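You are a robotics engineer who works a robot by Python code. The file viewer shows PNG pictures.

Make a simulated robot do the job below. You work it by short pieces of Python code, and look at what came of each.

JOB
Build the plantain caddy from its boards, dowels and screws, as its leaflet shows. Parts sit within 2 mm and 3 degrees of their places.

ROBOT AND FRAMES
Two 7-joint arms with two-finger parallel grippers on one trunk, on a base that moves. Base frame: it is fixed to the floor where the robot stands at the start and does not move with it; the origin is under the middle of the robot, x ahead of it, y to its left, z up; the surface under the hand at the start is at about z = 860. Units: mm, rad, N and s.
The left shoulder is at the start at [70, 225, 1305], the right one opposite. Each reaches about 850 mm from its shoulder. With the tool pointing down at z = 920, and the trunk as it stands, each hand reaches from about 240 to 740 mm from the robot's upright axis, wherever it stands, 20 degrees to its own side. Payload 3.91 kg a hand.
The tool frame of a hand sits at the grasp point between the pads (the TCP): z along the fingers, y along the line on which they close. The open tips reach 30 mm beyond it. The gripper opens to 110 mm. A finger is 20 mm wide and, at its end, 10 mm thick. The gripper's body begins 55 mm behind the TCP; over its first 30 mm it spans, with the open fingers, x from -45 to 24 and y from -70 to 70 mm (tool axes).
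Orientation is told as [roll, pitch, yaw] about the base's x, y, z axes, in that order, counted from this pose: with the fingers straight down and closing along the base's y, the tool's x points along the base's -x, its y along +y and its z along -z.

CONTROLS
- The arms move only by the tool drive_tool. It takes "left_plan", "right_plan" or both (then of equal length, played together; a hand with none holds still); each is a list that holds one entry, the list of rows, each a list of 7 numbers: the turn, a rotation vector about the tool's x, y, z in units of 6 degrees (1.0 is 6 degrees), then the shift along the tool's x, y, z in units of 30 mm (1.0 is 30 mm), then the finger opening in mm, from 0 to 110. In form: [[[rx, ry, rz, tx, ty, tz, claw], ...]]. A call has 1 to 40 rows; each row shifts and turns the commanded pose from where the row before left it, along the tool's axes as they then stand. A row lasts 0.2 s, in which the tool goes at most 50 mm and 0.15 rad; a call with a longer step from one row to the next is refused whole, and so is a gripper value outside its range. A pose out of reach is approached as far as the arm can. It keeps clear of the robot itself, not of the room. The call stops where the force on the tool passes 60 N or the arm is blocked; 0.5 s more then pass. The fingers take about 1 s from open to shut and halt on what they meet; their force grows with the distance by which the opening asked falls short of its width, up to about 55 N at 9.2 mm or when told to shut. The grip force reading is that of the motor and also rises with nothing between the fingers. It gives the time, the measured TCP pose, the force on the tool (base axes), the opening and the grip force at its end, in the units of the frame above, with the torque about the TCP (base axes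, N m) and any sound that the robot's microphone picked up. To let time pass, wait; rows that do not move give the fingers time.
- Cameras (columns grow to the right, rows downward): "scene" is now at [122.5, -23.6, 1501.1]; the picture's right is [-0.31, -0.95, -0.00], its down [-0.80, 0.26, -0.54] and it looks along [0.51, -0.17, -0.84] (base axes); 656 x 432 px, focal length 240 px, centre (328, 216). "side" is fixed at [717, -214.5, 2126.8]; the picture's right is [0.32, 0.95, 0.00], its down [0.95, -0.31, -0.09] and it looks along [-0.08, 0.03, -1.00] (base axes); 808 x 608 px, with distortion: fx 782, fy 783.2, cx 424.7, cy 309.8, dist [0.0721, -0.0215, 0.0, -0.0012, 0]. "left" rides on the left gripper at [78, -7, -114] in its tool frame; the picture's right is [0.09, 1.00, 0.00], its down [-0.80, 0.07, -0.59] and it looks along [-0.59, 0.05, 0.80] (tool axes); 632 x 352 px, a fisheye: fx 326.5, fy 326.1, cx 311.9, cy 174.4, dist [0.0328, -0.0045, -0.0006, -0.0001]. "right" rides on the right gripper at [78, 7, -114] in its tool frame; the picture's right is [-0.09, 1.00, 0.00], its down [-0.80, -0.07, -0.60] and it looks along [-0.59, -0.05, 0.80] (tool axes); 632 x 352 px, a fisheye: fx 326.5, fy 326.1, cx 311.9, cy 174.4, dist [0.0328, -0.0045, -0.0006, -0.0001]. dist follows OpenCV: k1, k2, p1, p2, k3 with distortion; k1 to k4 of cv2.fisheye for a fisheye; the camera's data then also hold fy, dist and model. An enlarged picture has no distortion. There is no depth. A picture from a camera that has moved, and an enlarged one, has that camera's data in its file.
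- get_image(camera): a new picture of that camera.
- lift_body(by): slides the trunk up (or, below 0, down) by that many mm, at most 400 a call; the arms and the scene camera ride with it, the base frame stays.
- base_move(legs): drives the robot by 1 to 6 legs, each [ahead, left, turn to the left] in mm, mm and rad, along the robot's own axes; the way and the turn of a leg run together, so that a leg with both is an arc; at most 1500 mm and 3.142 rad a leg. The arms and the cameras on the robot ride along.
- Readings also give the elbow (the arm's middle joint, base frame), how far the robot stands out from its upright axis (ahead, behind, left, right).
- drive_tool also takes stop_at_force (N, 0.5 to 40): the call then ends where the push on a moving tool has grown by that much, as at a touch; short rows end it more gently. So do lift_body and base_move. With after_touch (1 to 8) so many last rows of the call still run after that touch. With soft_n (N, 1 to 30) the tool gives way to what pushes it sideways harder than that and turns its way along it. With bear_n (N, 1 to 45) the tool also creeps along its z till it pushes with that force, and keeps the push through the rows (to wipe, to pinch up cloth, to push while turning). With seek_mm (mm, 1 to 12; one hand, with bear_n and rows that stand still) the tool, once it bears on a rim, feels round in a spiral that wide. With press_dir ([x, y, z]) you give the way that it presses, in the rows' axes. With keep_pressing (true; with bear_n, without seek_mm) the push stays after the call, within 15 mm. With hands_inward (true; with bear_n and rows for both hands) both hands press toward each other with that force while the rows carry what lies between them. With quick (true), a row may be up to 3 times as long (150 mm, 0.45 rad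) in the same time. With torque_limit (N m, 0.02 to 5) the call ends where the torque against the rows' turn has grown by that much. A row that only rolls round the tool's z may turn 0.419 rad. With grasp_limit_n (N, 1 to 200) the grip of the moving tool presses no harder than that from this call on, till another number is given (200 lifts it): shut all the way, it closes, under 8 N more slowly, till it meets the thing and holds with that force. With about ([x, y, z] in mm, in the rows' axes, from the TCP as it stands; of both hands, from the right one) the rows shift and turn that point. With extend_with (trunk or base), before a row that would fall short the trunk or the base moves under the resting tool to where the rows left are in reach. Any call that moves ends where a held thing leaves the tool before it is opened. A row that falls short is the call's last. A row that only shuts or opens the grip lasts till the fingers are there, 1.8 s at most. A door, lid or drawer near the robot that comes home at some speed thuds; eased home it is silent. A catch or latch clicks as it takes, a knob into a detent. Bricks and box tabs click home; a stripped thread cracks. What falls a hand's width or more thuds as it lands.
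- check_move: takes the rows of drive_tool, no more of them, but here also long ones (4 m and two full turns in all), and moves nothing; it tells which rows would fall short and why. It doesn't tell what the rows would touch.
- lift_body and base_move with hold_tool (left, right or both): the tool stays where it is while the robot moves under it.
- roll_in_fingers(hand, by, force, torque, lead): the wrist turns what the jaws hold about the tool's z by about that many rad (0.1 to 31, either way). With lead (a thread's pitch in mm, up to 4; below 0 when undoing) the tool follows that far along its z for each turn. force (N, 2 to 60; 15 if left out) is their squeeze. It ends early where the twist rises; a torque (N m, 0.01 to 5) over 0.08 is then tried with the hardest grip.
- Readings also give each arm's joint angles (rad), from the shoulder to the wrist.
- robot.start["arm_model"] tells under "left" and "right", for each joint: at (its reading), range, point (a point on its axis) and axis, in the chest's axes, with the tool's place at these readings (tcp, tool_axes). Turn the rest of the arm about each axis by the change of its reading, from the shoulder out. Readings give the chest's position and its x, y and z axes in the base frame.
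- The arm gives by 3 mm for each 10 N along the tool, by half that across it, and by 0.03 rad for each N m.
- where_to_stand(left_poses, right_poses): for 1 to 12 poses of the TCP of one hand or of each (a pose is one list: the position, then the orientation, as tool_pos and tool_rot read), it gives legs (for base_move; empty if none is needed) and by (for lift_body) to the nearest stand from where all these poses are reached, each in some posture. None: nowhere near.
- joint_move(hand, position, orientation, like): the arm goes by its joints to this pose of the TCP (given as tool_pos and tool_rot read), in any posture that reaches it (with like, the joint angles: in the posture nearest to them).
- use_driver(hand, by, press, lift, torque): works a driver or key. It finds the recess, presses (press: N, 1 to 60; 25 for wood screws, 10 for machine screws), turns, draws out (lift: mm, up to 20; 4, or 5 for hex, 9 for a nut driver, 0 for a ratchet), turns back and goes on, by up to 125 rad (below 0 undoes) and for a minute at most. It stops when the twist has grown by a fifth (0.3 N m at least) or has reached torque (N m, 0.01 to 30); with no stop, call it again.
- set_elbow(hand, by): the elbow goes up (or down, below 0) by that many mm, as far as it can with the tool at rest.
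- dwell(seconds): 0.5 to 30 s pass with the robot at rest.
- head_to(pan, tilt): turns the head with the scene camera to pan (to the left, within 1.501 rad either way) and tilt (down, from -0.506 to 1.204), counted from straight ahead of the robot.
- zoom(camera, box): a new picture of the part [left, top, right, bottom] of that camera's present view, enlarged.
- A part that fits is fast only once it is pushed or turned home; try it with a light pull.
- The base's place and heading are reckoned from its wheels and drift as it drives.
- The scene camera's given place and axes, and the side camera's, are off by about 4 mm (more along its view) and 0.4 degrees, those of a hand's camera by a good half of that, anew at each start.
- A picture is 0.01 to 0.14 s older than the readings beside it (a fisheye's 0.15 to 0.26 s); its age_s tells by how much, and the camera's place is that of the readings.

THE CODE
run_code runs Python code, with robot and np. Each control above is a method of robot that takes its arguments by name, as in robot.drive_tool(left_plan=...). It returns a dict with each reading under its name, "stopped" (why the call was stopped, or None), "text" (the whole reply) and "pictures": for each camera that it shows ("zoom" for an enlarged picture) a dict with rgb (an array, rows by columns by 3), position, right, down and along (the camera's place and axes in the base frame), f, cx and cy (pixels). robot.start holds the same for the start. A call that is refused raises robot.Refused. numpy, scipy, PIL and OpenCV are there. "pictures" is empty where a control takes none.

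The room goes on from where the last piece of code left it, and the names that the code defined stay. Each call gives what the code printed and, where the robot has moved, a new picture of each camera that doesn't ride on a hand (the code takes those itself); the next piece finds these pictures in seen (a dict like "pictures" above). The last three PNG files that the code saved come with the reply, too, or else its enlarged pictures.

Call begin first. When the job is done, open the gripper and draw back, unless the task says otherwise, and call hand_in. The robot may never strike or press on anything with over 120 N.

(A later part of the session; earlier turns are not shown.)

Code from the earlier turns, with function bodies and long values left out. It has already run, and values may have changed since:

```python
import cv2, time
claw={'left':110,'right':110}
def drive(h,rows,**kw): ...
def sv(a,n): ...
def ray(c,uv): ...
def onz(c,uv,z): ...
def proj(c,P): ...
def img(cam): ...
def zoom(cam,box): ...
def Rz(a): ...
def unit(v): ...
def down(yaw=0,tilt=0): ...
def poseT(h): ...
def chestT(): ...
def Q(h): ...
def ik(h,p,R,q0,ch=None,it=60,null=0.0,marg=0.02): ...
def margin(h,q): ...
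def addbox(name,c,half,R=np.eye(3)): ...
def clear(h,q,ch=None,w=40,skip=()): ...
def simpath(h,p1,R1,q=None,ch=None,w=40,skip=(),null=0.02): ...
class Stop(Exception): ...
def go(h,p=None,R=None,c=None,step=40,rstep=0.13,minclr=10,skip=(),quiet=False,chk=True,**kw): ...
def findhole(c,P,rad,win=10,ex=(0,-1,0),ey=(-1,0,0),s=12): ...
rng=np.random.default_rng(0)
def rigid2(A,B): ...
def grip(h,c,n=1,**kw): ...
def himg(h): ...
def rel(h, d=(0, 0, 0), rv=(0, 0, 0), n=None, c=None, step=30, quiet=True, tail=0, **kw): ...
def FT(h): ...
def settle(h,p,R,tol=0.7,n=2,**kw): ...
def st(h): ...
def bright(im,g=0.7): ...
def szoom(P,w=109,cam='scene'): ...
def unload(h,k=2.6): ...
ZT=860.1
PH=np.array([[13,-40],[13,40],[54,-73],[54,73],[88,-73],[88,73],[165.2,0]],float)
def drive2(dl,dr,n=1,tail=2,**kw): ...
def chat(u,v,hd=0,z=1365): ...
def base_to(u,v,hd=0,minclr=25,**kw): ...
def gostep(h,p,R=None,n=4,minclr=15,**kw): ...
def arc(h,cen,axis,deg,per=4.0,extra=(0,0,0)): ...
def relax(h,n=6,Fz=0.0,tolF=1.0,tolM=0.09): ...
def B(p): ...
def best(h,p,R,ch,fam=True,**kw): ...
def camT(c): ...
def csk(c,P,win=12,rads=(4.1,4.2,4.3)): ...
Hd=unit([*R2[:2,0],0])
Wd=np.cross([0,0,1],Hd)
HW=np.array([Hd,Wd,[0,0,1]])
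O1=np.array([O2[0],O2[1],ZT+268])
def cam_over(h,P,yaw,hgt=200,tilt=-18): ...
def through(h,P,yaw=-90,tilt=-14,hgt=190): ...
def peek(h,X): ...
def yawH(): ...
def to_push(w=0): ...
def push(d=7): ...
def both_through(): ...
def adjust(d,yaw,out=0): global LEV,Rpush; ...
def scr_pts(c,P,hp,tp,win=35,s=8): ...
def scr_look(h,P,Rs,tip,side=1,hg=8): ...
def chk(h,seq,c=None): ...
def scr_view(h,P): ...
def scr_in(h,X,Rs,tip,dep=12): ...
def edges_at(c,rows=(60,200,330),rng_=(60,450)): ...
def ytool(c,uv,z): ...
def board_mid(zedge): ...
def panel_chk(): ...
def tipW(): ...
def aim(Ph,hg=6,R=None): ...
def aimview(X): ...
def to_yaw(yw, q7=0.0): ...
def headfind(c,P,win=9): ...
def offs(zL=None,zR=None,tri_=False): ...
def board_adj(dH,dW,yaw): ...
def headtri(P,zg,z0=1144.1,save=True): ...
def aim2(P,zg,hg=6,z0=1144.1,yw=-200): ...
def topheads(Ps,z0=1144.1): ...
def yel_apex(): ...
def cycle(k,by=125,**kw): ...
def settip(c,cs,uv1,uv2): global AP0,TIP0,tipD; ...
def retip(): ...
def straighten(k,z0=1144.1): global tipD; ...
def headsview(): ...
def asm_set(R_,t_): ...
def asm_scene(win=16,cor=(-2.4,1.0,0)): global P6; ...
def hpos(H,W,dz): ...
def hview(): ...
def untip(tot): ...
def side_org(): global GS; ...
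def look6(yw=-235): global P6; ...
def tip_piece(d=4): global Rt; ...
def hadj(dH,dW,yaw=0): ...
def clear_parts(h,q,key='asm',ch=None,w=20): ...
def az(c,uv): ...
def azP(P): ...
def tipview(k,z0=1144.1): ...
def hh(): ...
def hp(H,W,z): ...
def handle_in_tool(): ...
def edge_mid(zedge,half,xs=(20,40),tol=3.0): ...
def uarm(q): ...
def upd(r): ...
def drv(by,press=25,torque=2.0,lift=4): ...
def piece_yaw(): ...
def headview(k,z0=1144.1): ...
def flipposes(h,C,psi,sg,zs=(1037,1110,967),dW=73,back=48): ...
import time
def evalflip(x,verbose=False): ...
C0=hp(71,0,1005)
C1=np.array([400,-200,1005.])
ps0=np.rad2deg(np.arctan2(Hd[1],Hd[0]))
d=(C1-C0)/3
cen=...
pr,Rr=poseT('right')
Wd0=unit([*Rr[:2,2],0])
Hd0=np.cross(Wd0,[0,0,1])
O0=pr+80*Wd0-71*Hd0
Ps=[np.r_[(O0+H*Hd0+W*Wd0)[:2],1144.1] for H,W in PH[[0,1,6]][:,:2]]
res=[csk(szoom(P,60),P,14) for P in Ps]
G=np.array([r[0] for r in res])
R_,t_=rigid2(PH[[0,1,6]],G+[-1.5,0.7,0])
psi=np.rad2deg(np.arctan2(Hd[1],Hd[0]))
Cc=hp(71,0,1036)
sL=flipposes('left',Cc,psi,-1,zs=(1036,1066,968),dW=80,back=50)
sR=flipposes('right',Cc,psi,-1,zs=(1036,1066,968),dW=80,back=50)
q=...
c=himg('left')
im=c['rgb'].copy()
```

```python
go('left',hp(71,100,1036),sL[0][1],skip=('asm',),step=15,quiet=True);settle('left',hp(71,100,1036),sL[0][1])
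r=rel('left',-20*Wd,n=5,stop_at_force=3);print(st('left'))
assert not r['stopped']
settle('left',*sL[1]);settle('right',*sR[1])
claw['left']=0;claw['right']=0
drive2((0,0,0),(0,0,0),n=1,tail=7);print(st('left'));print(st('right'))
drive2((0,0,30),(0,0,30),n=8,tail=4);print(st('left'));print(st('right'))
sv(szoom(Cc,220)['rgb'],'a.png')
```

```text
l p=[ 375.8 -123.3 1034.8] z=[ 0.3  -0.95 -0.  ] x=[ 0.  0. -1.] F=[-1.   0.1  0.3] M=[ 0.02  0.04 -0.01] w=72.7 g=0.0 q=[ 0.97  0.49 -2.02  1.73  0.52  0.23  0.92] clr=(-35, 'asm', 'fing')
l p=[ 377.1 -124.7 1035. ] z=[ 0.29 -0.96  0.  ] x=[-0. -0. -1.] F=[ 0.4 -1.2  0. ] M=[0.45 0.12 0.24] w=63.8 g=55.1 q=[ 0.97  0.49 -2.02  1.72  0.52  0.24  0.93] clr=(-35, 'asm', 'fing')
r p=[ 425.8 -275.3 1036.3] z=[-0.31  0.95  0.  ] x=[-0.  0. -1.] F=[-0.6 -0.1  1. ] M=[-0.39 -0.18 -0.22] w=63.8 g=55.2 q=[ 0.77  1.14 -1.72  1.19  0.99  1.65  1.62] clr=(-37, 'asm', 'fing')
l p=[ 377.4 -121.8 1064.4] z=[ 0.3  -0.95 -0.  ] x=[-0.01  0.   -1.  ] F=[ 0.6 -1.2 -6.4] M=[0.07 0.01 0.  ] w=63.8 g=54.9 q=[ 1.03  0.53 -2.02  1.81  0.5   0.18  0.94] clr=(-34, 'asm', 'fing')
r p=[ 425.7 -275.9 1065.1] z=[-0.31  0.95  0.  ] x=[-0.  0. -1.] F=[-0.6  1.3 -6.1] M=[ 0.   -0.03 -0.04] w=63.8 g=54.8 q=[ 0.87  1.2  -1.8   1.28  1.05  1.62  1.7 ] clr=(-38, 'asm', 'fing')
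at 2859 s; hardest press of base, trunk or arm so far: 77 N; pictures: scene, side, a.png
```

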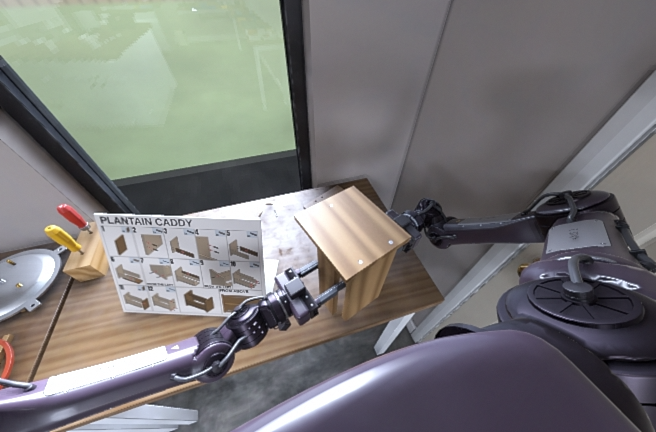

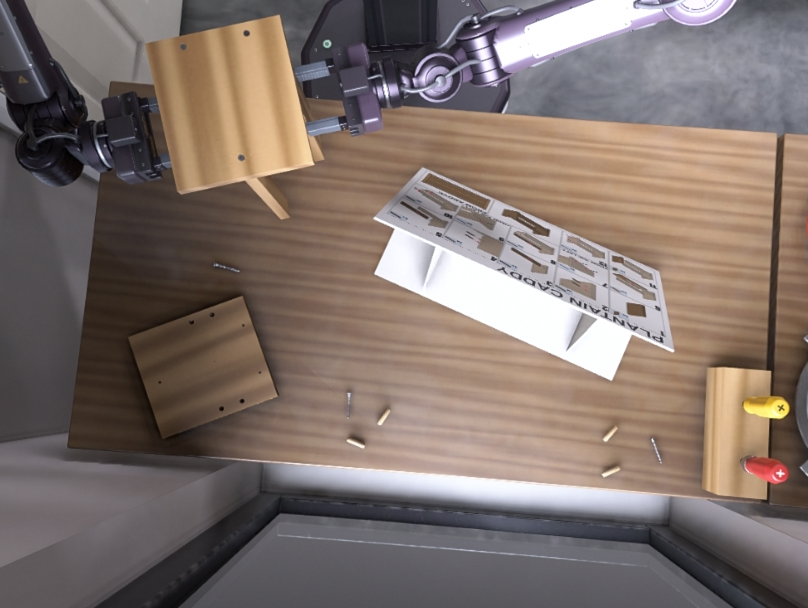

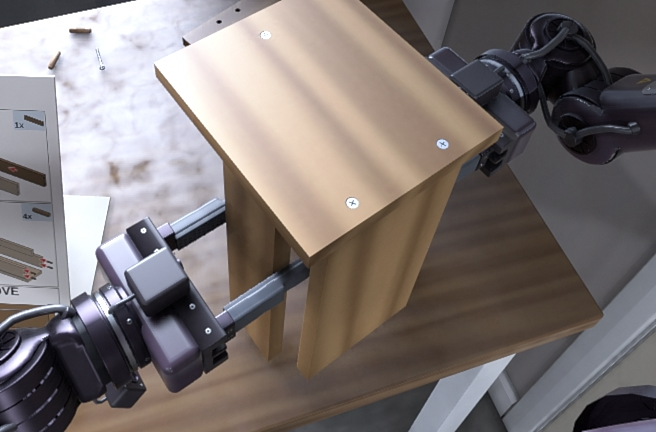

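```python
def roll2(deg,per=3.0):
    n=int(np.ceil(abs(deg)/per));a=deg/n/6
    L=[[0,0,a,0,0,0,0.]]*n+[[0,0,0,0,0,0,0.]]*3;Rr=[[0,0,-a,0,0,0,0.]]*n+[[0,0,0,0,0,0,0.]]*3
    r=upd(robot.drive_tool(left_plan=[L],right_plan=[Rr]));print(st('left'));print(st('right'))
    if r['stopped'] or max(np.linalg.norm(FT(h)) for h in('left','right'))>20: raise Stop('roll '+str(r['stopped']))
roll2(30);roll2(30);roll2(30)
sv(szoom(Cc+[0,0,30],260)['rgb'],'a.png')
```

```text
l p=[ 377.6 -121.8 1064.1] z=[ 0.3  -0.95 -0.01] x=[ 0.47  0.15 -0.87] F=[ 1.  -2.4 -7.7] M=[0.19 0.12 0.02] w=63.8 g=55.3 q=[ 1.1   0.49 -2.1   1.81  0.57  0.15  0.46] clr=(-35, 'asm', 'fing')
r p=[ 426.1 -275.8 1064.9] z=[-0.31  0.95  0.  ] x=[ 0.47  0.15 -0.87] F=[-0.7  2.8 -5. ] M=[-0.04 -0.05  0.01] w=63.8 g=55.3 q=[ 0.77  1.17 -1.68  1.23  1.21  1.66  1.35] clr=(-37, 'asm', 'fing')
l p=[ 377.6 -121.4 1064.4] z=[ 0.3  -0.95 -0.01] x=[ 0.82  0.26 -0.5 ] F=[ 0.6 -2.2 -8.7] M=[0.4  0.12 0.04] w=63.8 g=55.1 q=[ 1.15  0.47 -2.17  1.81  0.62  0.14 -0.02] clr=(-35, 'asm', 'fing')
r p=[ 425.7 -275.5 1064.9] z=[-0.3   0.95  0.01] x=[ 0.82  0.27 -0.5 ] F=[-0.7  2.4 -4.2] M=[-0.01 -0.02  0.  ] w=63.8 g=55.3 q=[ 0.72  1.15 -1.61  1.22  1.27  1.68  0.9 ] clr=(-38, 'asm', 'fing')
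l p=[ 377.6 -121.4 1064.2] z=[ 0.3  -0.95 -0.01] x=[ 0.95  0.3  -0.  ] F=[ 1.2 -2.7 -7.8] M=[0.34 0.14 0.06] w=63.8 g=54.8 q=[ 1.15  0.46 -2.18  1.81  0.64  0.13 -0.55] clr=(-35, 'asm', 'fing')
r p=[ 425.9 -275.4 1065.1] z=[-0.3   0.95  0.  ] x=[ 0.95  0.3  -0.  ] F=[-1.4  2.4 -4.4] M=[-0.05 -0.09  0.06] w=63.8 g=55.7 q=[ 0.72  1.15 -1.62  1.22  1.27  1.68  0.38] clr=(-38, 'asm', 'fing')
at 2867 s; hardest press of base, trunk or arm so far: 77 N; pictures: scene, side, a.png
```

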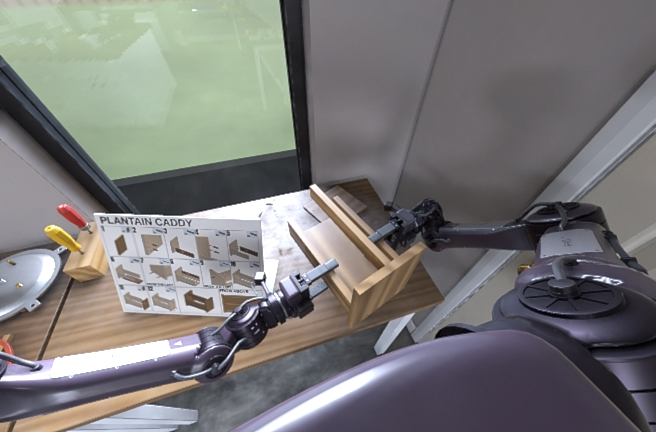

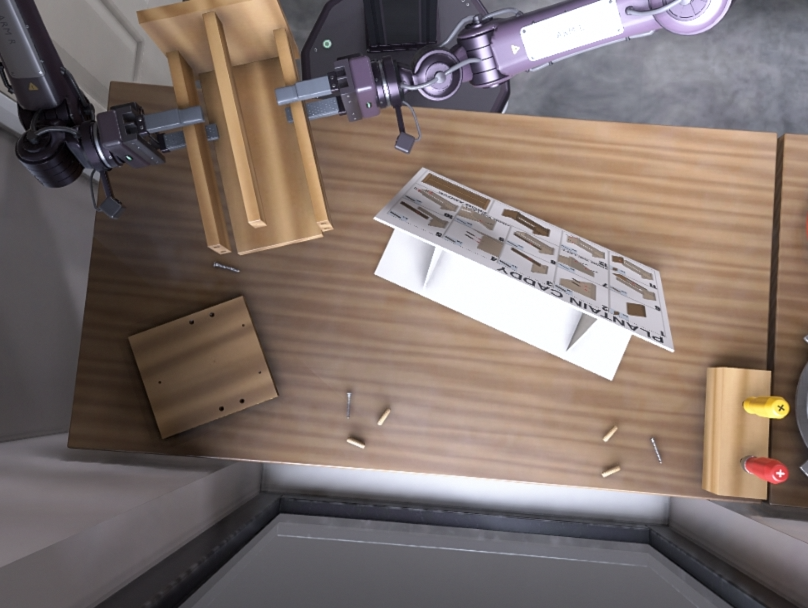

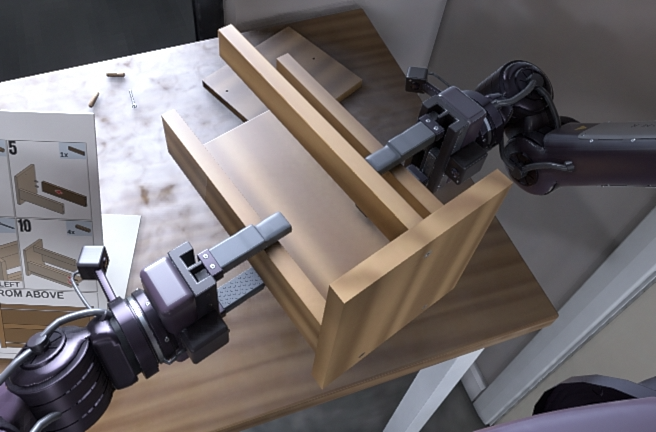

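```python
roll2(30);roll2(30);roll2(30)
drive2((0,0,-85),(0,0,-85),n=10,tail=3);print(st('left'));print(st('right'))
sv(szoom(Cc+[0,0,-30],260)['rgb'],'a.png')
```

```text
l p=[ 377.7 -121.6 1063.9] z=[ 0.3  -0.95 -0.01] x=[0.83 0.26 0.5 ] F=[ 1.9 -3.  -8.2] M=[0.29 0.07 0.25] w=63.8 g=55.0 q=[ 1.15  0.46 -2.18  1.81  0.64  0.13 -1.07] clr=(-34, 'asm', 'fing')
r p=[ 425.8 -275.9 1064.6] z=[-0.3   0.95  0.  ] x=[0.83 0.26 0.5 ] F=[-2.   3.  -4.7] M=[-0.01  0.02 -0.12] w=63.8 g=55.1 q=[ 0.72  1.15 -1.62  1.22  1.27  1.68 -0.15] clr=(-38, 'asm', 'fing')
l p=[ 378.5 -123.7 1066.6] z=[ 0.3  -0.95 -0.01] x=[0.48 0.14 0.86] F=[ 1.6 -2.8 -8.7] M=[0.23 0.1  0.22] w=63.8 g=54.8 q=[ 1.13  0.48 -2.15  1.81  0.61  0.14 -1.6 ] clr=(-34, 'asm', 'fing')
r p=[ 425.6 -275.9 1065.1] z=[-0.3   0.95  0.01] x=[0.48 0.14 0.86] F=[-1.9  2.5 -3.5] M=[ 0.1   0.04 -0.11] w=63.8 g=55.5 q=[ 0.73  1.15 -1.63  1.22  1.26  1.67 -0.68] clr=(-37, 'asm', 'fing')
l p=[ 377.9 -123.6 1066.3] z=[ 0.31 -0.95 -0.01] x=[ 0.   -0.01  1.  ] F=[ 2.  -2.9 -8.3] M=[0.25 0.12 0.31] w=63.8 g=54.8 q=[ 1.16  0.46 -2.2   1.81  0.65  0.12 -2.11] clr=(-34, 'asm', 'fing')
r p=[ 426.3 -275.9 1065.6] z=[-0.3   0.95  0.01] x=[ 0.   -0.01  1.  ] F=[-2.2  2.8 -4.3] M=[ 0.08 -0.03 -0.04] w=63.8 g=54.3 q=[ 0.7   1.15 -1.59  1.21  1.26  1.69 -1.2 ] clr=(-37, 'asm', 'fing')
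l p=[ 377.  -123.6  981.4] z=[ 0.3  -0.95 -0.01] x=[ 0.01 -0.01  1.  ] F=[ 1.1 -2.2 -8.2] M=[0.23 0.1  0.19] w=63.8 g=54.8 q=[ 0.94  0.38 -2.15  1.52  0.68  0.28 -2.15] clr=(-35, 'asm', 'fing')
r p=[ 425.4 -276.7  979.4] z=[-0.3   0.95  0.01] x=[ 0.   -0.01  1.  ] F=[-0.7  2.1 -5.3] M=[ 0.03  0.01 -0.17] w=63.8 g=54.8 q=[ 0.53  0.95 -1.45  0.93  1.02  1.8  -1.49] clr=(-38, 'asm', 'fing')
at 2878 s; hardest press of base, trunk or arm so far: 77 N; pictures: scene, side, a.png
```

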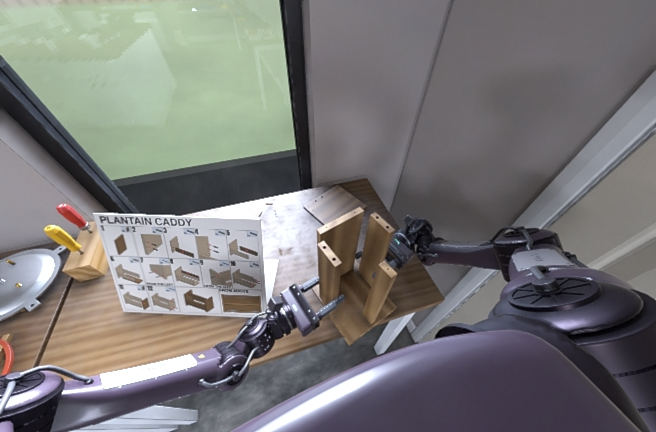

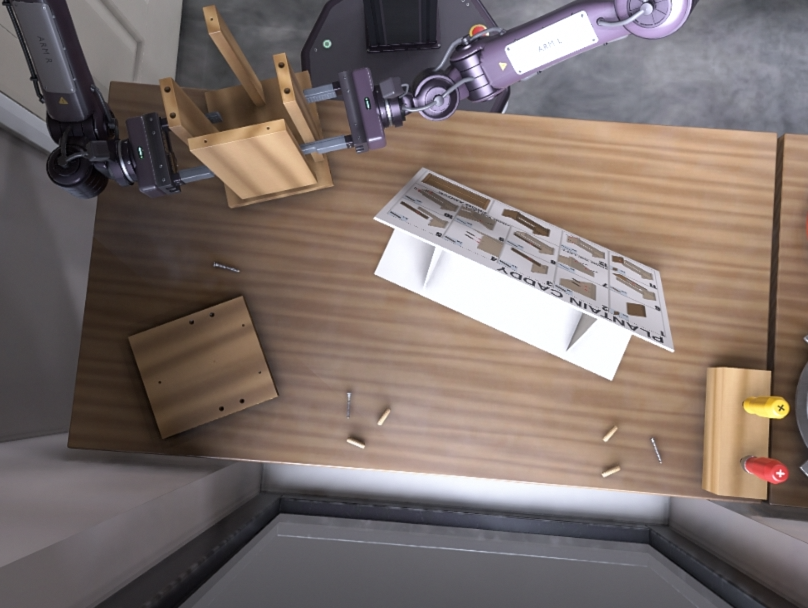

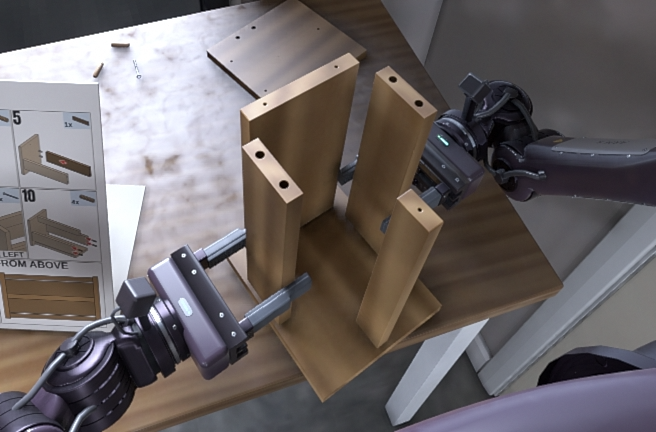

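```python
drive2((15,-3,-5),(15,-3,-5),n=4,tail=3)
for i in range(8):
    Fz=FT('left')[2]+FT('right')[2];print(round(poseT('left')[0][2],1),round(poseT('right')[0][2],1),FT('left'),FT('right'))
    if Fz>-2.5: break
    drive2((0,0,-1.7),(0,0,-1.7),n=1,tail=3)
print(st('left'));print(st('right'))
sv(szoom(Cc+[0,0,-100],200)['rgb'],'a.png')
```

```text
975.5 975.6 [ 1.17 -0.39 -6.79] [-0.88  0.22 -5.88]
974.2 973.0 [ 1.51  0.06 -7.26] [-1.09 -0.37 -5.59]
972.0 970.5 [ 1.57 -0.72 -7.37] [-1.75  0.96 -5.6 ]
971.2 969.8 [ 1.19 -1.47 -7.45] [-1.16  0.72 -5.05]
969.6 968.9 [ 1.25 -0.52 -6.03] [-1.63  0.83  1.03]
969.1 968.9 [ 1.89  0.36 -3.23] [-1.79  1.32  6.58]
l p=[ 392.5 -125.3  969.1] z=[ 0.31 -0.95 -0.  ] x=[0.01 0.   1.  ] F=[ 1.9  0.4 -3.2] M=[-0.01  0.06  0.08] w=63.8 g=55.2 q=[ 0.91  0.34 -2.12  1.42  0.67  0.33 -2.11] clr=(-42, 'asm', 'fing')
r p=[ 440.3 -279.3  968.9] z=[-0.3   0.95 -0.  ] x=[0. 0. 1.] F=[-1.8  1.3  6.6] M=[-0.21 -0.05 -0.17] w=63.8 g=54.8 q=[ 0.54  0.88 -1.4   0.81  0.93  1.86 -1.54] clr=(-30, 'asm', 'fing')
at 2884 s; hardest press of base, trunk or arm so far: 77 N; pictures: scene, side, a.png
```

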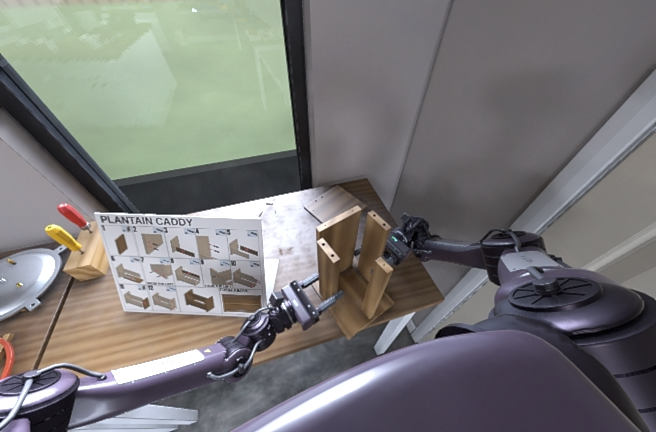

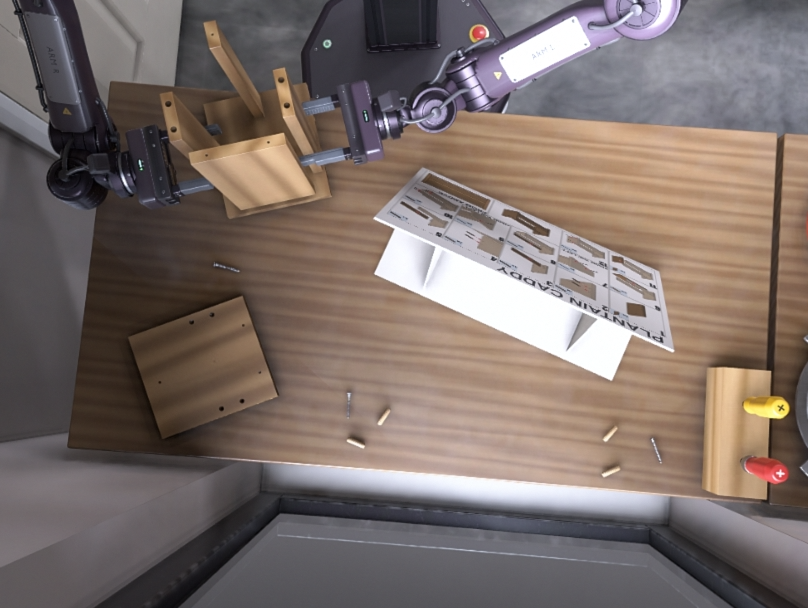

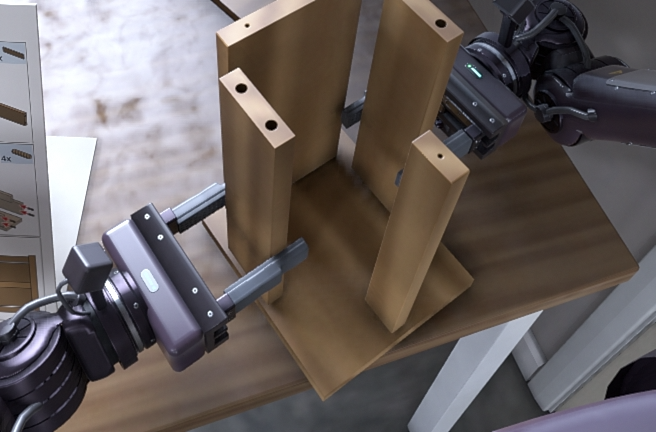

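```python
rel('right',(0,0,1.2),n=1,tail=1)
grip('left',73);grip('left',73,n=1)
rel('left',42*Wd+[0,0,10],step=12,tail=1);print(st('left'))
pr,Rr=poseT('right');Wn=unit([*Rr[:2,2],0]);cen=pr+80*Wn
addbox('asm',np.r_[(cen-22.8*np.cross(Wn,[0,0,1]))[:2],1002],[96,86,142],np.array([np.cross(Wn,[0,0,1]),Wn,[0,0,1]]).T)
go('left',[320,-30,1060],minclr=-5,quiet=True);go('left',[330,60,1220])
ang=-np.rad2deg(np.arctan2(-Wn[0],Wn[1]));d=np.array([455,-188,cen[2]])-cen;print(ang,d)
unload('right')
for i in range(2):
    r=drive('right',arc('right',cen,[0,0,1],ang/2,per=0.8,extra=d/2)+[[0,0,0,0,0,0,0.]]*3);cen=cen+d/2;print(st('right'))
    if r['stopped'] or np.linalg.norm(FT('right'))>20: break
sv(szoom(cen+[0,0,80],220)['rgb'],'a.png')
```

```text
l p=[379.9 -87.8 978. ] z=[ 0.3  -0.95 -0.01] x=[ 0.01 -0.01  1.  ] F=[ 0.2  0.3 -0.6] M=[ 0.   -0.01  0.04] w=72.8 g=0.0 q=[ 0.95  0.46 -2.15  1.54  0.68  0.36 -2.13] clr=(0, 'asm', 'fing')
l p=[ 329.2   60.7 1217.7] z=[ 0.3  -0.95 -0.01] x=[ 0.01 -0.    1.  ] F=[ 0.4 -0.2  1. ] M=[-0.03 -0.01  0.  ] w=72.8 g=0.0 q=[ 1.46  1.41 -2.06  2.4   0.18  0.46 -2.07] clr=(180, 'asm', 'fing')
-17.712499502435303 [39.   15.17  0.  ]
r p=[ 446.9 -273.4  970.2] z=[-0.17  0.99 -0.  ] x=[0. 0. 1.] F=[-4.4  0.2 -0.3] M=[ 0.04 -0.05  0.37] w=63.8 g=54.5 q=[ 0.52  0.92 -1.43  0.87  1.03  1.69 -1.49] clr=(-44, 'asm', 'fing')
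r p=[ 455.  -267.4  969.3] z=[-0.02  1.   -0.  ] x=[0. 0. 1.] F=[-4.1 -0.6 -0.6] M=[-0.03 -0.01  0.4 ] w=63.8 g=55.6 q=[ 0.53  0.96 -1.56  0.93  1.16  1.46 -1.44] clr=(-51, 'asm', 'fing')
at 2898 s; hardest press of base, trunk or arm so far: 77 N; pictures: scene, side, a.png
```

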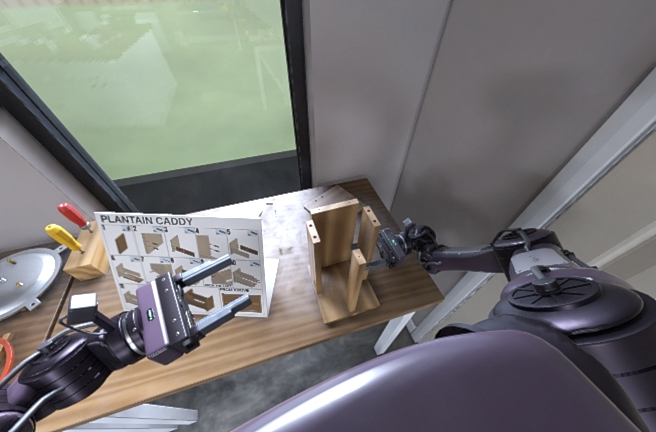

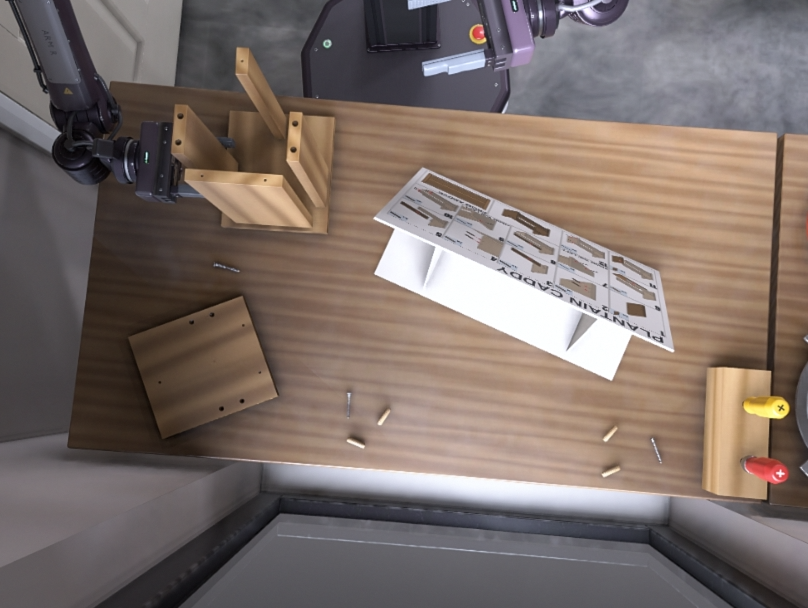

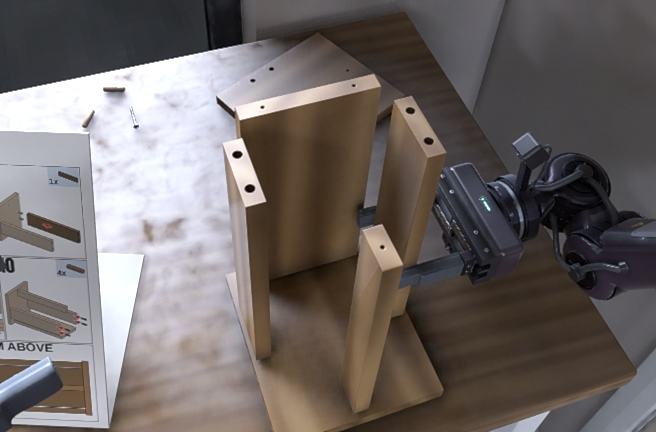

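```python
relax('right',n=3)
grip('right',73);grip('right',73,n=1)
rel('right',(0,-52,0),step=12,tail=1)
go('right',[450,-335,1200],skip=('asm',))
print(PH)
# new frame of the piece: H toward the robot, W to the left
ZE=1144.1
def aset(O,yaw):
    global O1,Hd,Wd,HW
    O1=np.r_[O[:2],ZE];Hd=Rz(yaw)@[-1,0,0];Wd=Rz(yaw)@[0,1,0];HW=np.array([Hd,Wd,[0,0,1]])
    addbox('asm',hp(94,0,(ZT+ZTOP)/2),[96,86,(ZTOP-ZT)/2],np.array([Hd,-Wd,[0,0,1]]).T)
ZTOP=ZE
aset(np.array([526,-188]),0.5)
def afit(G,idx):
    A=np.c_[-PH[idx][:,0],PH[idx][:,1]];R_,t_=rigid2(A,G);aset(t_,np.rad2deg(np.arctan2(R_[1,0],R_[0,0])))
    print('O',O1,'yaw',round(np.rad2deg(np.arctan2(R_[1,0],R_[0,0])),2),'resid(H,W)',np.round((G-np.array([hp(*PH[i][:2],ZE) for i in idx]))@HW.T[:,:2],2).tolist())
res=[]
for i in range(7):
    P=hp(*PH[i][:2],ZE);c=szoom(P,40);res.append(findhole(c,P,4 if 2<=i<=5 else 1.4,7))
    print(i,res[-1][:3])
sv(np.hstack([r[3] for r in res]),'z1.png')
afit(np.array([r[0] for r in res]),list(range(7)))
```

```text
relaxed [-3.8   0.03  3.48] [0.02 0.01 0.06]
r p=[ 448.3 -335.9 1200.8] z=[-0.02  1.   -0.  ] x=[0. 0. 1.] F=[-0.2  0.8  1.4] M=[-0.01 -0.03  0.  ] w=72.6 g=0.0 q=[ 1.06  1.65 -1.68  1.62  0.66  1.46 -1.53] clr=(37, 'wall', 'upper')
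[[ 13.  -40. ]
 [ 13.   40. ]
 [ 54.  -73. ]
 [ 54.   73. ]
 [ 88.  -73. ]
 [ 88.   73. ]
 [165.2   0. ]]
0 (array([ 513.18, -226.85, 1144.1 ]), np.float64(1.6230358105005946), np.float64(0.12354139853295394))
1 (array([ 511.87, -146.99, 1144.1 ]), np.float64(1.6618561657715671), np.float64(0.09750720632236398))
2 (array([ 473.19, -261.1 , 1144.1 ]), np.float64(4.045703361651101), np.float64(0.0500736500919505))
3 (array([ 469.83, -115.26, 1144.1 ]), np.float64(4.119098347545285), np.float64(0.03441400139219588))
4 (array([ 439.19, -262.  , 1144.1 ]), np.float64(4.054845866296493), np.float64(0.04726461926517588))
5 (array([ 435.81, -116.15, 1144.1 ]), np.float64(4.131225079282511), np.float64(0.023497871883709377))
6 (array([ 360.24, -191.12, 1144.1 ]), np.float64(1.6556740880354812), np.float64(0.12091090836472497))
O [ 525.48 -186.84 1144.1 ] yaw 1.4 resid(H,W) [[0.27, 0.3], [-0.36, 0.17], [0.09, 0.04], [-0.11, -0.09], [0.1, -0.03], [-0.08, -0.15], [0.1, -0.25]]
at 2906 s; hardest press of base, trunk or arm so far: 77 N; pictures: scene, side, z1.png
```

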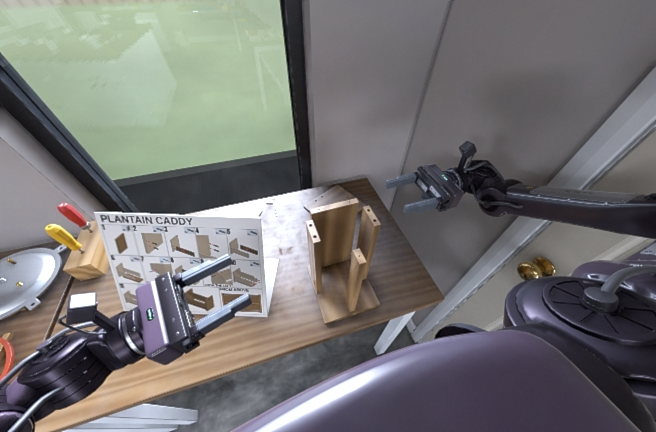

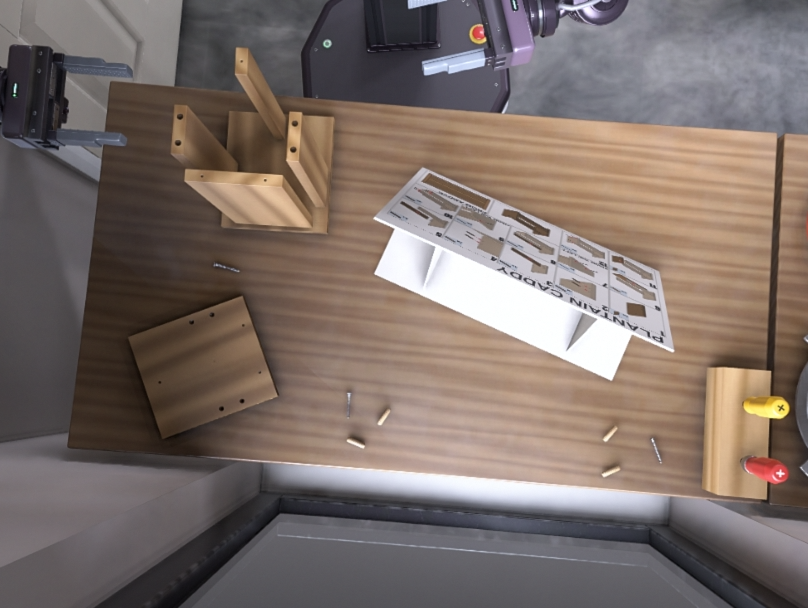

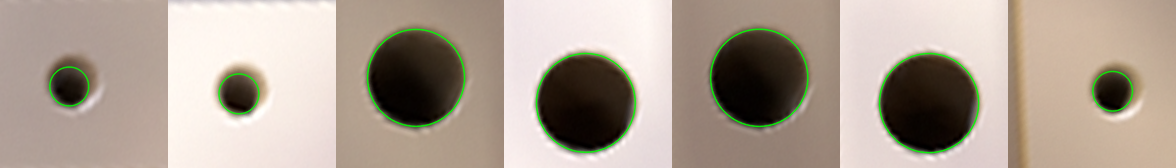

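```python
sv(szoom([820,-10,860],60)['rgb'],'a.png')
```

```text
at 2906 s; hardest press of base, trunk or arm so far: 77 N; pictures: a.png
```

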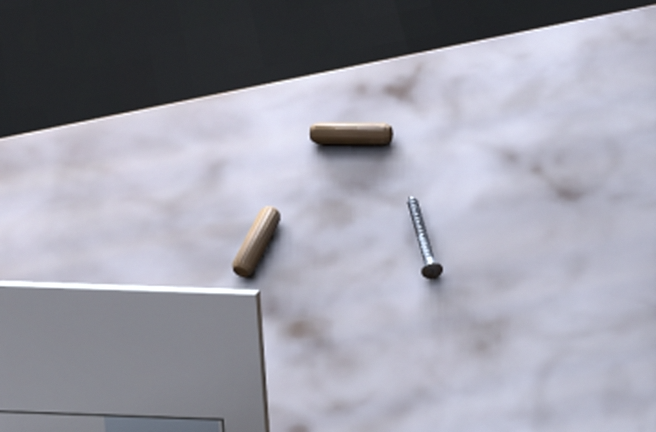

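```python
c=szoom([820,-10,860],60);D1=onz(c,[(245,268),(270,213)],ZT+4);D2=onz(c,[(311,132),(391,134)],ZT+4);S3=onz(c,[(432,269),(411,198)],ZT+3);print(D1,D2,S3)
def evalpick(x,h,poses,q0,verbose=False):
    ch=chat(*x);mc=(1e9,);mm=9;em=0;q=np.array(q0)
    for i,(p,R,sk) in enumerate(poses):
        q,e=ik(h,np.array(p,float),R,q,ch,it=30,null=0.05);c=clear(h,q,ch,20,sk);em=max(em,e);mm=min(mm,margin(h,q).min())
        if c[0]<mc[0]: mc=c+(i,)
        if verbose: print(h,i,q,c,round(e,3))
    return min(mc[0],mm*200)-1000*max(0,em-0.004),mc,round(mm,2),round(em,3)
def search(h,poses,q0,x,lo,hi,T=20):
    t0=time.time();x=np.array(x,float);b=evalpick(x,h,poses,q0)
    while time.time()-t0<T:
        y=np.clip(x+rng.normal(size=4)*[20,35,6,30]*rng.choice([0.4,1,2]),lo,hi);s=evalpick(y,h,poses,q0)
        if s[0]>=b[0]: x,b=y,s
    print(np.round(x),b);evalpick(x,h,poses,q0,True);return x
Pq=[((810,15,891),down(138),('table',)),((855,-27,891),down(255),('table',)),((800,-42,891),down(190),('table',))]
x=search('right',Pq,[1.5,0.3,-2,1,-1,0.5,0],[170,100,0,1350],[100,-100,-30,1200],[175,300,40,1434])
sv(c['rgb'],'a.png')
```

```text
[[799.54  21.61 864.1 ]
 [823.84   9.73 864.1 ]] [[860.87 -10.11 864.1 ]
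 [850.9  -38.67 864.1 ]] [[780.06 -42.4  863.1 ]
 [816.97 -40.67 863.1 ]]
[ 137.  165.   40. 1395.] (-5, (-5, 'back', 'body', 1), np.float64(0.21), np.float64(0.0))
right 0 [ 1.24  1.11 -2.04  1.06 -0.82  0.21 -0.07] (29, 'back', 'cam') 0.0
right 1 [ 1.3   0.98 -2.35  0.79 -0.65  0.51 -2.06] (-5, 'back', 'body') 0.0
right 2 [ 1.14  1.24 -1.93  1.09 -0.82  0.2  -1.09] (20, 'back', 'cam') 0.0
at 2906 s; hardest press of base, trunk or arm so far: 77 N; pictures: a.png
```

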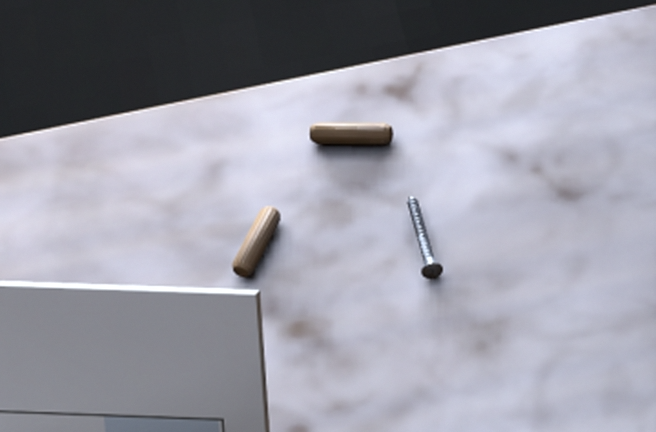

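```python
ca=camT(zoom('side',[230,440,400,568]));cb=camT(zoom('scene',[230,110,380,209]))
sv(bright(ca['rgb']),'z1.png');sv(bright(cb['rgb']),'z2.png');print(ca['position'],cb['position'])
```

```text
[ 744.51   76.21 2126.8 ] [ 126.39  -50.07 1573.7 ]
at 2906 s; hardest press of base, trunk or arm so far: 77 N; pictures: z1.png, z2.png
```

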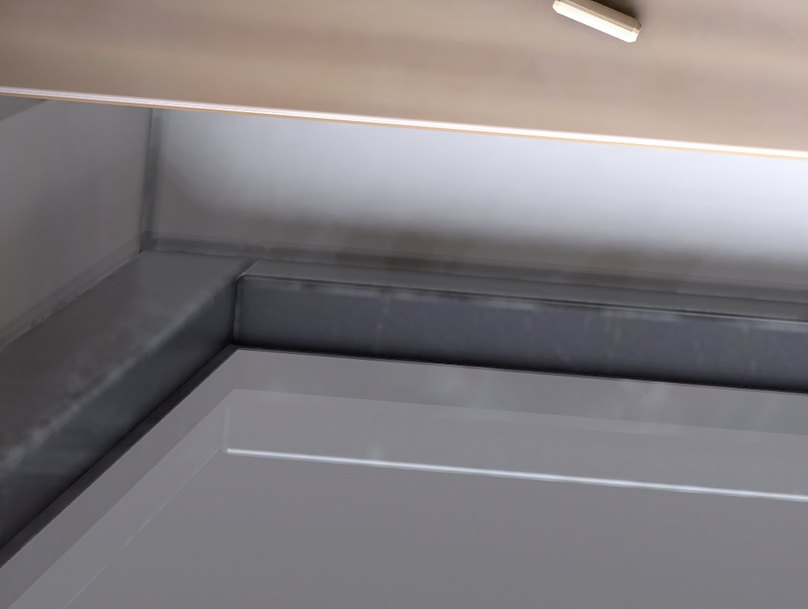

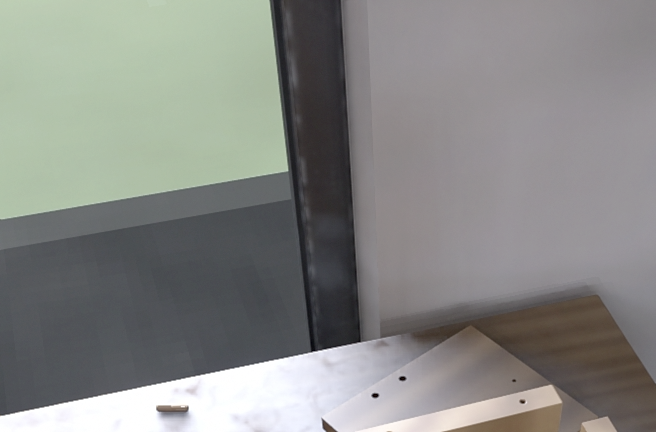

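```python
def vline(c1,uv1,c2,uv2):
    d1=ray(c1,uv1)[0][:2];d2=ray(c2,uv2)[0][:2];p1=c1['position'][:2];p2=c2['position'][:2]
    t=np.linalg.solve(np.c_[d1,-d2],p2-p1);return p1+t[0]*d1
print('frame outer',vline(ca,(70,298),cb,(351,170)),vline(ca,(0,345),cb,(345,50)))
print('glass edge',vline(ca,(120,445),cb,(290,170)))
print('wall corner',vline(ca,(20,110),cb,(376,170)))
print(onz(ca,(140,250),0),onz(ca,(140,250),300))
sv(bright(ca['rgb']),'z1.png')
```

```text
frame outer [ 998.76 -242.16] [ 999.61 -243.86]
glass edge [1020.4  -185.82]
wall corner [ 915.95 -246.69]
[1077.   -339.94    0.  ] [1030.1  -281.24  300.  ]
at 2906 s; hardest press of base, trunk or arm so far: 77 N; pictures: z1.png
```

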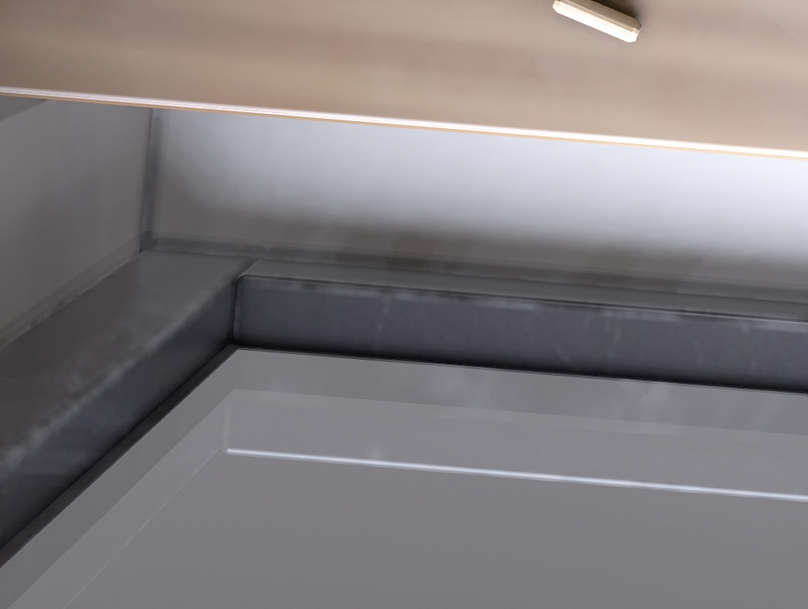

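```python
addbox('back',[1100,0,1000],[100,2000,1500]);addbox('backR',[1016,-745,1000],[100,500,1500]);addbox('backL',[1016,970,1000],[100,500,1500])
Rh=down(270,-90);tipW_=np.array([-23,0,26.2])
Pq=[((811,15,891),down(154),('table',)),((856,-24,891),down(251),('table',)),((800,-42,891),down(183),('table',))]
x=search('right',Pq,[1.5,0.3,-2,1,-1,0.5,0],[170,100,10,1350],[100,-100,-30,1200],[175,300,40,1434])
for b in[(x[0],x[1],x[2],1434),(100,0,0,1434),(100,60,0,1434),(60,0,0,1400)]:
    ch=chat(*b)
    for yw in(270,240,225,200):
        R=down(yw,-90);P=hp(71,-73,ZE+5)
        print(np.round(b),yw,best('right',P-R@tipW_,R,ch,skip=('asm',)),best('right',P+[0,0,45],down(yw),ch,skip=('asm',)))
sv(img('scene')['rgb'],'a.png')
```

```text
[ 173.   60.   40. 1300.] (69, (69, 'back', 'body', 1), np.float64(0.36), np.float64(0.0))
right 0 [ 1.55  1.13 -2.05  1.43 -1.08  0.06 -0.11] (81, 'asm', 'upper') 0.0
right 1 [ 1.6   1.1  -2.18  1.24 -1.03  0.2  -1.93] (69, 'back', 'body') 0.0
right 2 [ 1.46  1.31 -1.93  1.51 -1.1   0.   -0.73] (78, 'asm', 'upper') 0.0
[ 173.   60.   40. 1434.] 270 (np.float64(0.02), array([ 1.05,  2.13, -2.55,  1.53, -0.73,  1.93,  2.59]), (117, 'wall', 'wrist')) None
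[ 173.   60.   40. 1434.] 240 None None
[ 173.   60.   40. 1434.] 225 None None
[ 173.   60.   40. 1434.] 200 None None
[ 100    0    0 1434] 270 (np.float64(0.62), array([ 1.03,  1.53, -1.79,  1.71,  0.06,  1.39, -2.27]), (58, 'wall', 'upper')) (np.float64(0.07), array([ 2.16,  1.15, -2.15,  2.28, -1.4 ,  0.16, -2.06]), (90, 'wall', 'upper'))
[ 100    0    0 1434] 240 (np.float64(0.54), array([ 0.68,  1.7 , -1.8 ,  1.98,  0.75,  0.9 , -2.  ]), (57, 'wall', 'upper')) None
[ 100    0    0 1434] 225 (np.float64(0.41), array([ 0.52,  1.71, -1.81,  2.11,  0.95,  0.63, -2.07]), (57, 'wall', 'upper')) (np.float64(0.07), array([ 2.16,  1.15, -2.15,  2.28, -1.4 ,  0.16, -1.28]), (90, 'wall', 'upper'))
[ 100    0    0 1434] 200 (np.float64(0.16), array([ 0.19,  1.55, -1.71,  2.28,  1.3 ,  0.23, -2.32]), (57, 'wall', 'upper')) (np.float64(0.07), array([ 2.16,  1.15, -2.15,  2.28, -1.4 ,  0.16, -0.84]), (90, 'wall', 'upper'))
[ 100   60    0 1434] 270 (np.float64(0.45), array([ 0.82,  1.54, -1.59,  1.55,  0.15,  1.56, -2.19]), (113, 'wall', 'fore')) (np.float64(0.02), array([ 2.37,  1.31, -2.37,  2.22, -1.45,  0.14, -2.3 ]), (131, 'wall', 'upper'))
[ 100   60    0 1434] 240 (np.float64(0.46), array([ 0.46,  1.68, -1.63,  1.79,  1.  ,  1.  , -1.76]), (116, 'wall', 'upper')) (np.float64(0.02), array([ 2.37,  1.31, -2.37,  2.22, -1.45,  0.14, -1.77]), (131, 'wall', 'upper'))
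[ 100   60    0 1434] 225 (np.float64(0.41), array([ 0.59,  1.74, -1.87,  1.95,  1.06,  0.74, -1.88]), (118, 'wall', 'upper')) (np.float64(0.02), array([ 2.37,  1.31, -2.37,  2.22, -1.45,  0.14, -1.51]), (131, 'wall', 'upper'))
[ 100   60    0 1434] 200 (np.float64(0.13), array([ 0.28,  1.66, -1.79,  2.17,  1.34,  0.29, -2.1 ]), (116, 'wall', 'upper')) (np.float64(0.02), array([ 2.37,  1.31, -2.37,  2.22, -1.45,  0.14, -1.08]), (131, 'wall', 'upper'))
[  60    0    0 1400] 270 (np.float64(0.61), array([ 0.57,  1.49, -1.12,  1.67, -0.2 ,  1.39, -2.32]), (59, 'wall', 'upper')) (np.float64(0.08), array([ 2.27,  1.03, -2.2 ,  2.14, -1.39,  0.29, -2.12]), (108, 'wall', 'upper'))
[  60    0    0 1400] 240 (np.float64(0.53), array([ 0.42,  1.71, -1.4 ,  1.98,  0.72,  0.85, -1.89]), (57, 'wall', 'upper')) (np.float64(0.08), array([ 2.27,  1.03, -2.19,  2.14, -1.39,  0.29, -1.59]), (107, 'wall', 'upper'))
[  60    0    0 1400] 225 (np.float64(0.38), array([-0.05,  1.77, -1.14,  2.13,  0.98,  0.53, -1.94]), (59, 'wall', 'upper')) (np.float64(0.08), array([ 2.27,  1.03, -2.19,  2.14, -1.39,  0.29, -1.33]), (107, 'wall', 'upper'))
[  60    0    0 1400] 200 (np.float64(0.17), array([ 0.54,  1.64, -1.87,  2.35,  1.15,  0.13, -2.26]), (56, 'wall', 'upper')) None
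at 2906 s; hardest press of base, trunk or arm so far: 77 N; pictures: a.png
```

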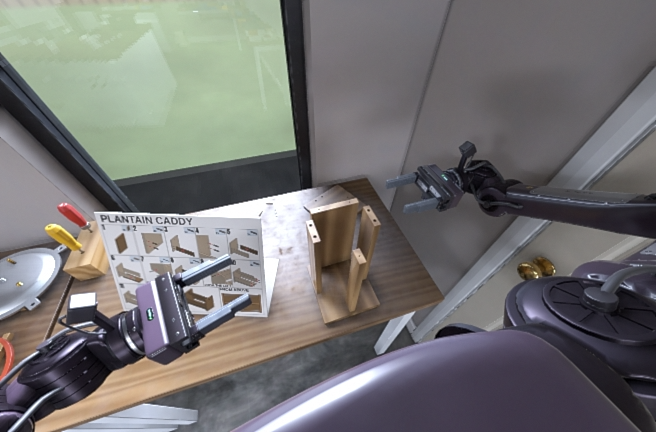

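```python
Rh=down(270,-90)
Pq=[((811,15,891),down(154),('table',)),((856,-24,891),down(251),('table',)),((800,-42,891),down(183),('table',)),((720,-150,1230),down(251),()),((600,-250,1250),down(260,-45),()),(hp(54,-73,ZE+5)-Rh@tipW_,Rh,('asm',)),(hp(88,-73,ZE+5)-Rh@tipW_,Rh,('asm',))]
x=search('right',Pq,[1.5,0.3,-2,1,-1,0.5,0],[170,60,15,1350],[100,-100,-30,1200],[175,300,40,1434],T=30)
sv(img('scene')['rgb'],'a.png')
```

```text
[ 175.  -28.   19. 1337.] (np.float64(7.225459382006383), (56, 'asm', 'upper', 1), np.float64(0.04), np.float64(0.0))
right 0 [ 1.39  0.1  -2.15  0.61 -1.06  0.37 -0.13] (76, 'asm', 'upper') 0.0
right 1 [ 1.35  0.01 -2.52  0.34 -0.87  0.75 -1.76] (56, 'asm', 'upper') 0.0
right 2 [ 1.3   0.38 -1.75  0.83 -1.2  -0.   -0.82] (64, 'asm', 'upper') 0.0
right 3 [ 2.47  0.78 -2.33  1.73 -1.43  0.58 -1.73] (125, 'asm', 'upper') 0.0
right 4 [ 1.72  1.99 -1.26  2.21 -1.33  0.77 -2.15] (60, 'wall', 'upper') 0.0
right 5 [ 1.41  2.37 -1.9   2.14 -0.82  1.44 -2.82] (86, 'wall', 'upper') 0.0
right 6 [ 1.16  2.43 -1.89  2.21 -0.6   1.49 -2.82] (98, 'wall', 'upper') 0.0
at 2906 s; hardest press of base, trunk or arm so far: 77 N; pictures: a.png
```

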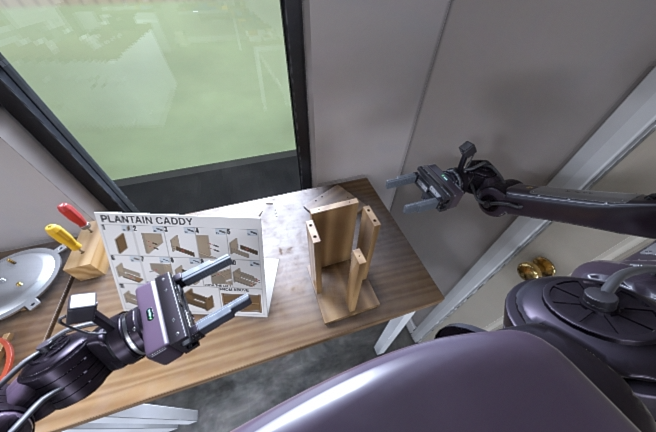

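```python
go('left',B((330,300,1250)))
go('right',[500,-330,1280],down(240,-55),c=22)
base_to(172,70,36)
print(st('right'));print(st('left'))
upd(robot.head_to(pan=-0.8,tilt=0.8))
sv(img('right')['rgb'],'a.png')
```

```text
l p=[ 281.   312.7 1251.3] z=[ 0.3  -0.95 -0.01] x=[ 0.01 -0.    1.  ] F=[-0.3  0.2  0.2] M=[0.   0.02 0.02] w=72.8 g=0.1 q=[ 1.5   2.01 -1.81  2.1  -0.24  1.32 -2.1 ] clr=(330, 'leafrib', 'fing')
r p=[ 497.9 -329.4 1279.5] z=[ 0.42  0.7  -0.57] x=[0.28 0.5  0.82] F=[ 0.5  0.4 -0.6] M=[ 0.01 -0.02  0.  ] w=22.5 g=0.0 q=[ 0.72  2.02 -0.79  2.02 -0.41  0.75 -1.76] clr=(53, 'wall', 'upper')
base [175.6  71.9  35. ] (53, 'wall', 'upper', 'right') None
r p=[ 753.9   31.4 1280. ] z=[ 0.06  0.82 -0.57] x=[0.03 0.57 0.82] F=[-0.6 -0.1 -0.6] M=[-0.01 -0.   -0.02] w=22.5 g=0.1 q=[ 0.72  2.02 -0.79  2.02 -0.41  0.75 -1.76] clr=(157, 'asm', 'upper')
l p=[ 271.   508.7 1249.4] z=[ 0.69 -0.72 -0.  ] x=[0.01 0.   1.  ] F=[-0.4  0.  -1.4] M=[-0.01  0.02  0.02] w=72.8 g=0.0 q=[ 1.5   2.01 -1.81  2.1  -0.24  1.31 -2.11] clr=(347, 'table', 'blk')
at 2914 s; hardest press of base, trunk or arm so far: 77 N; pictures: scene, side, a.png
```

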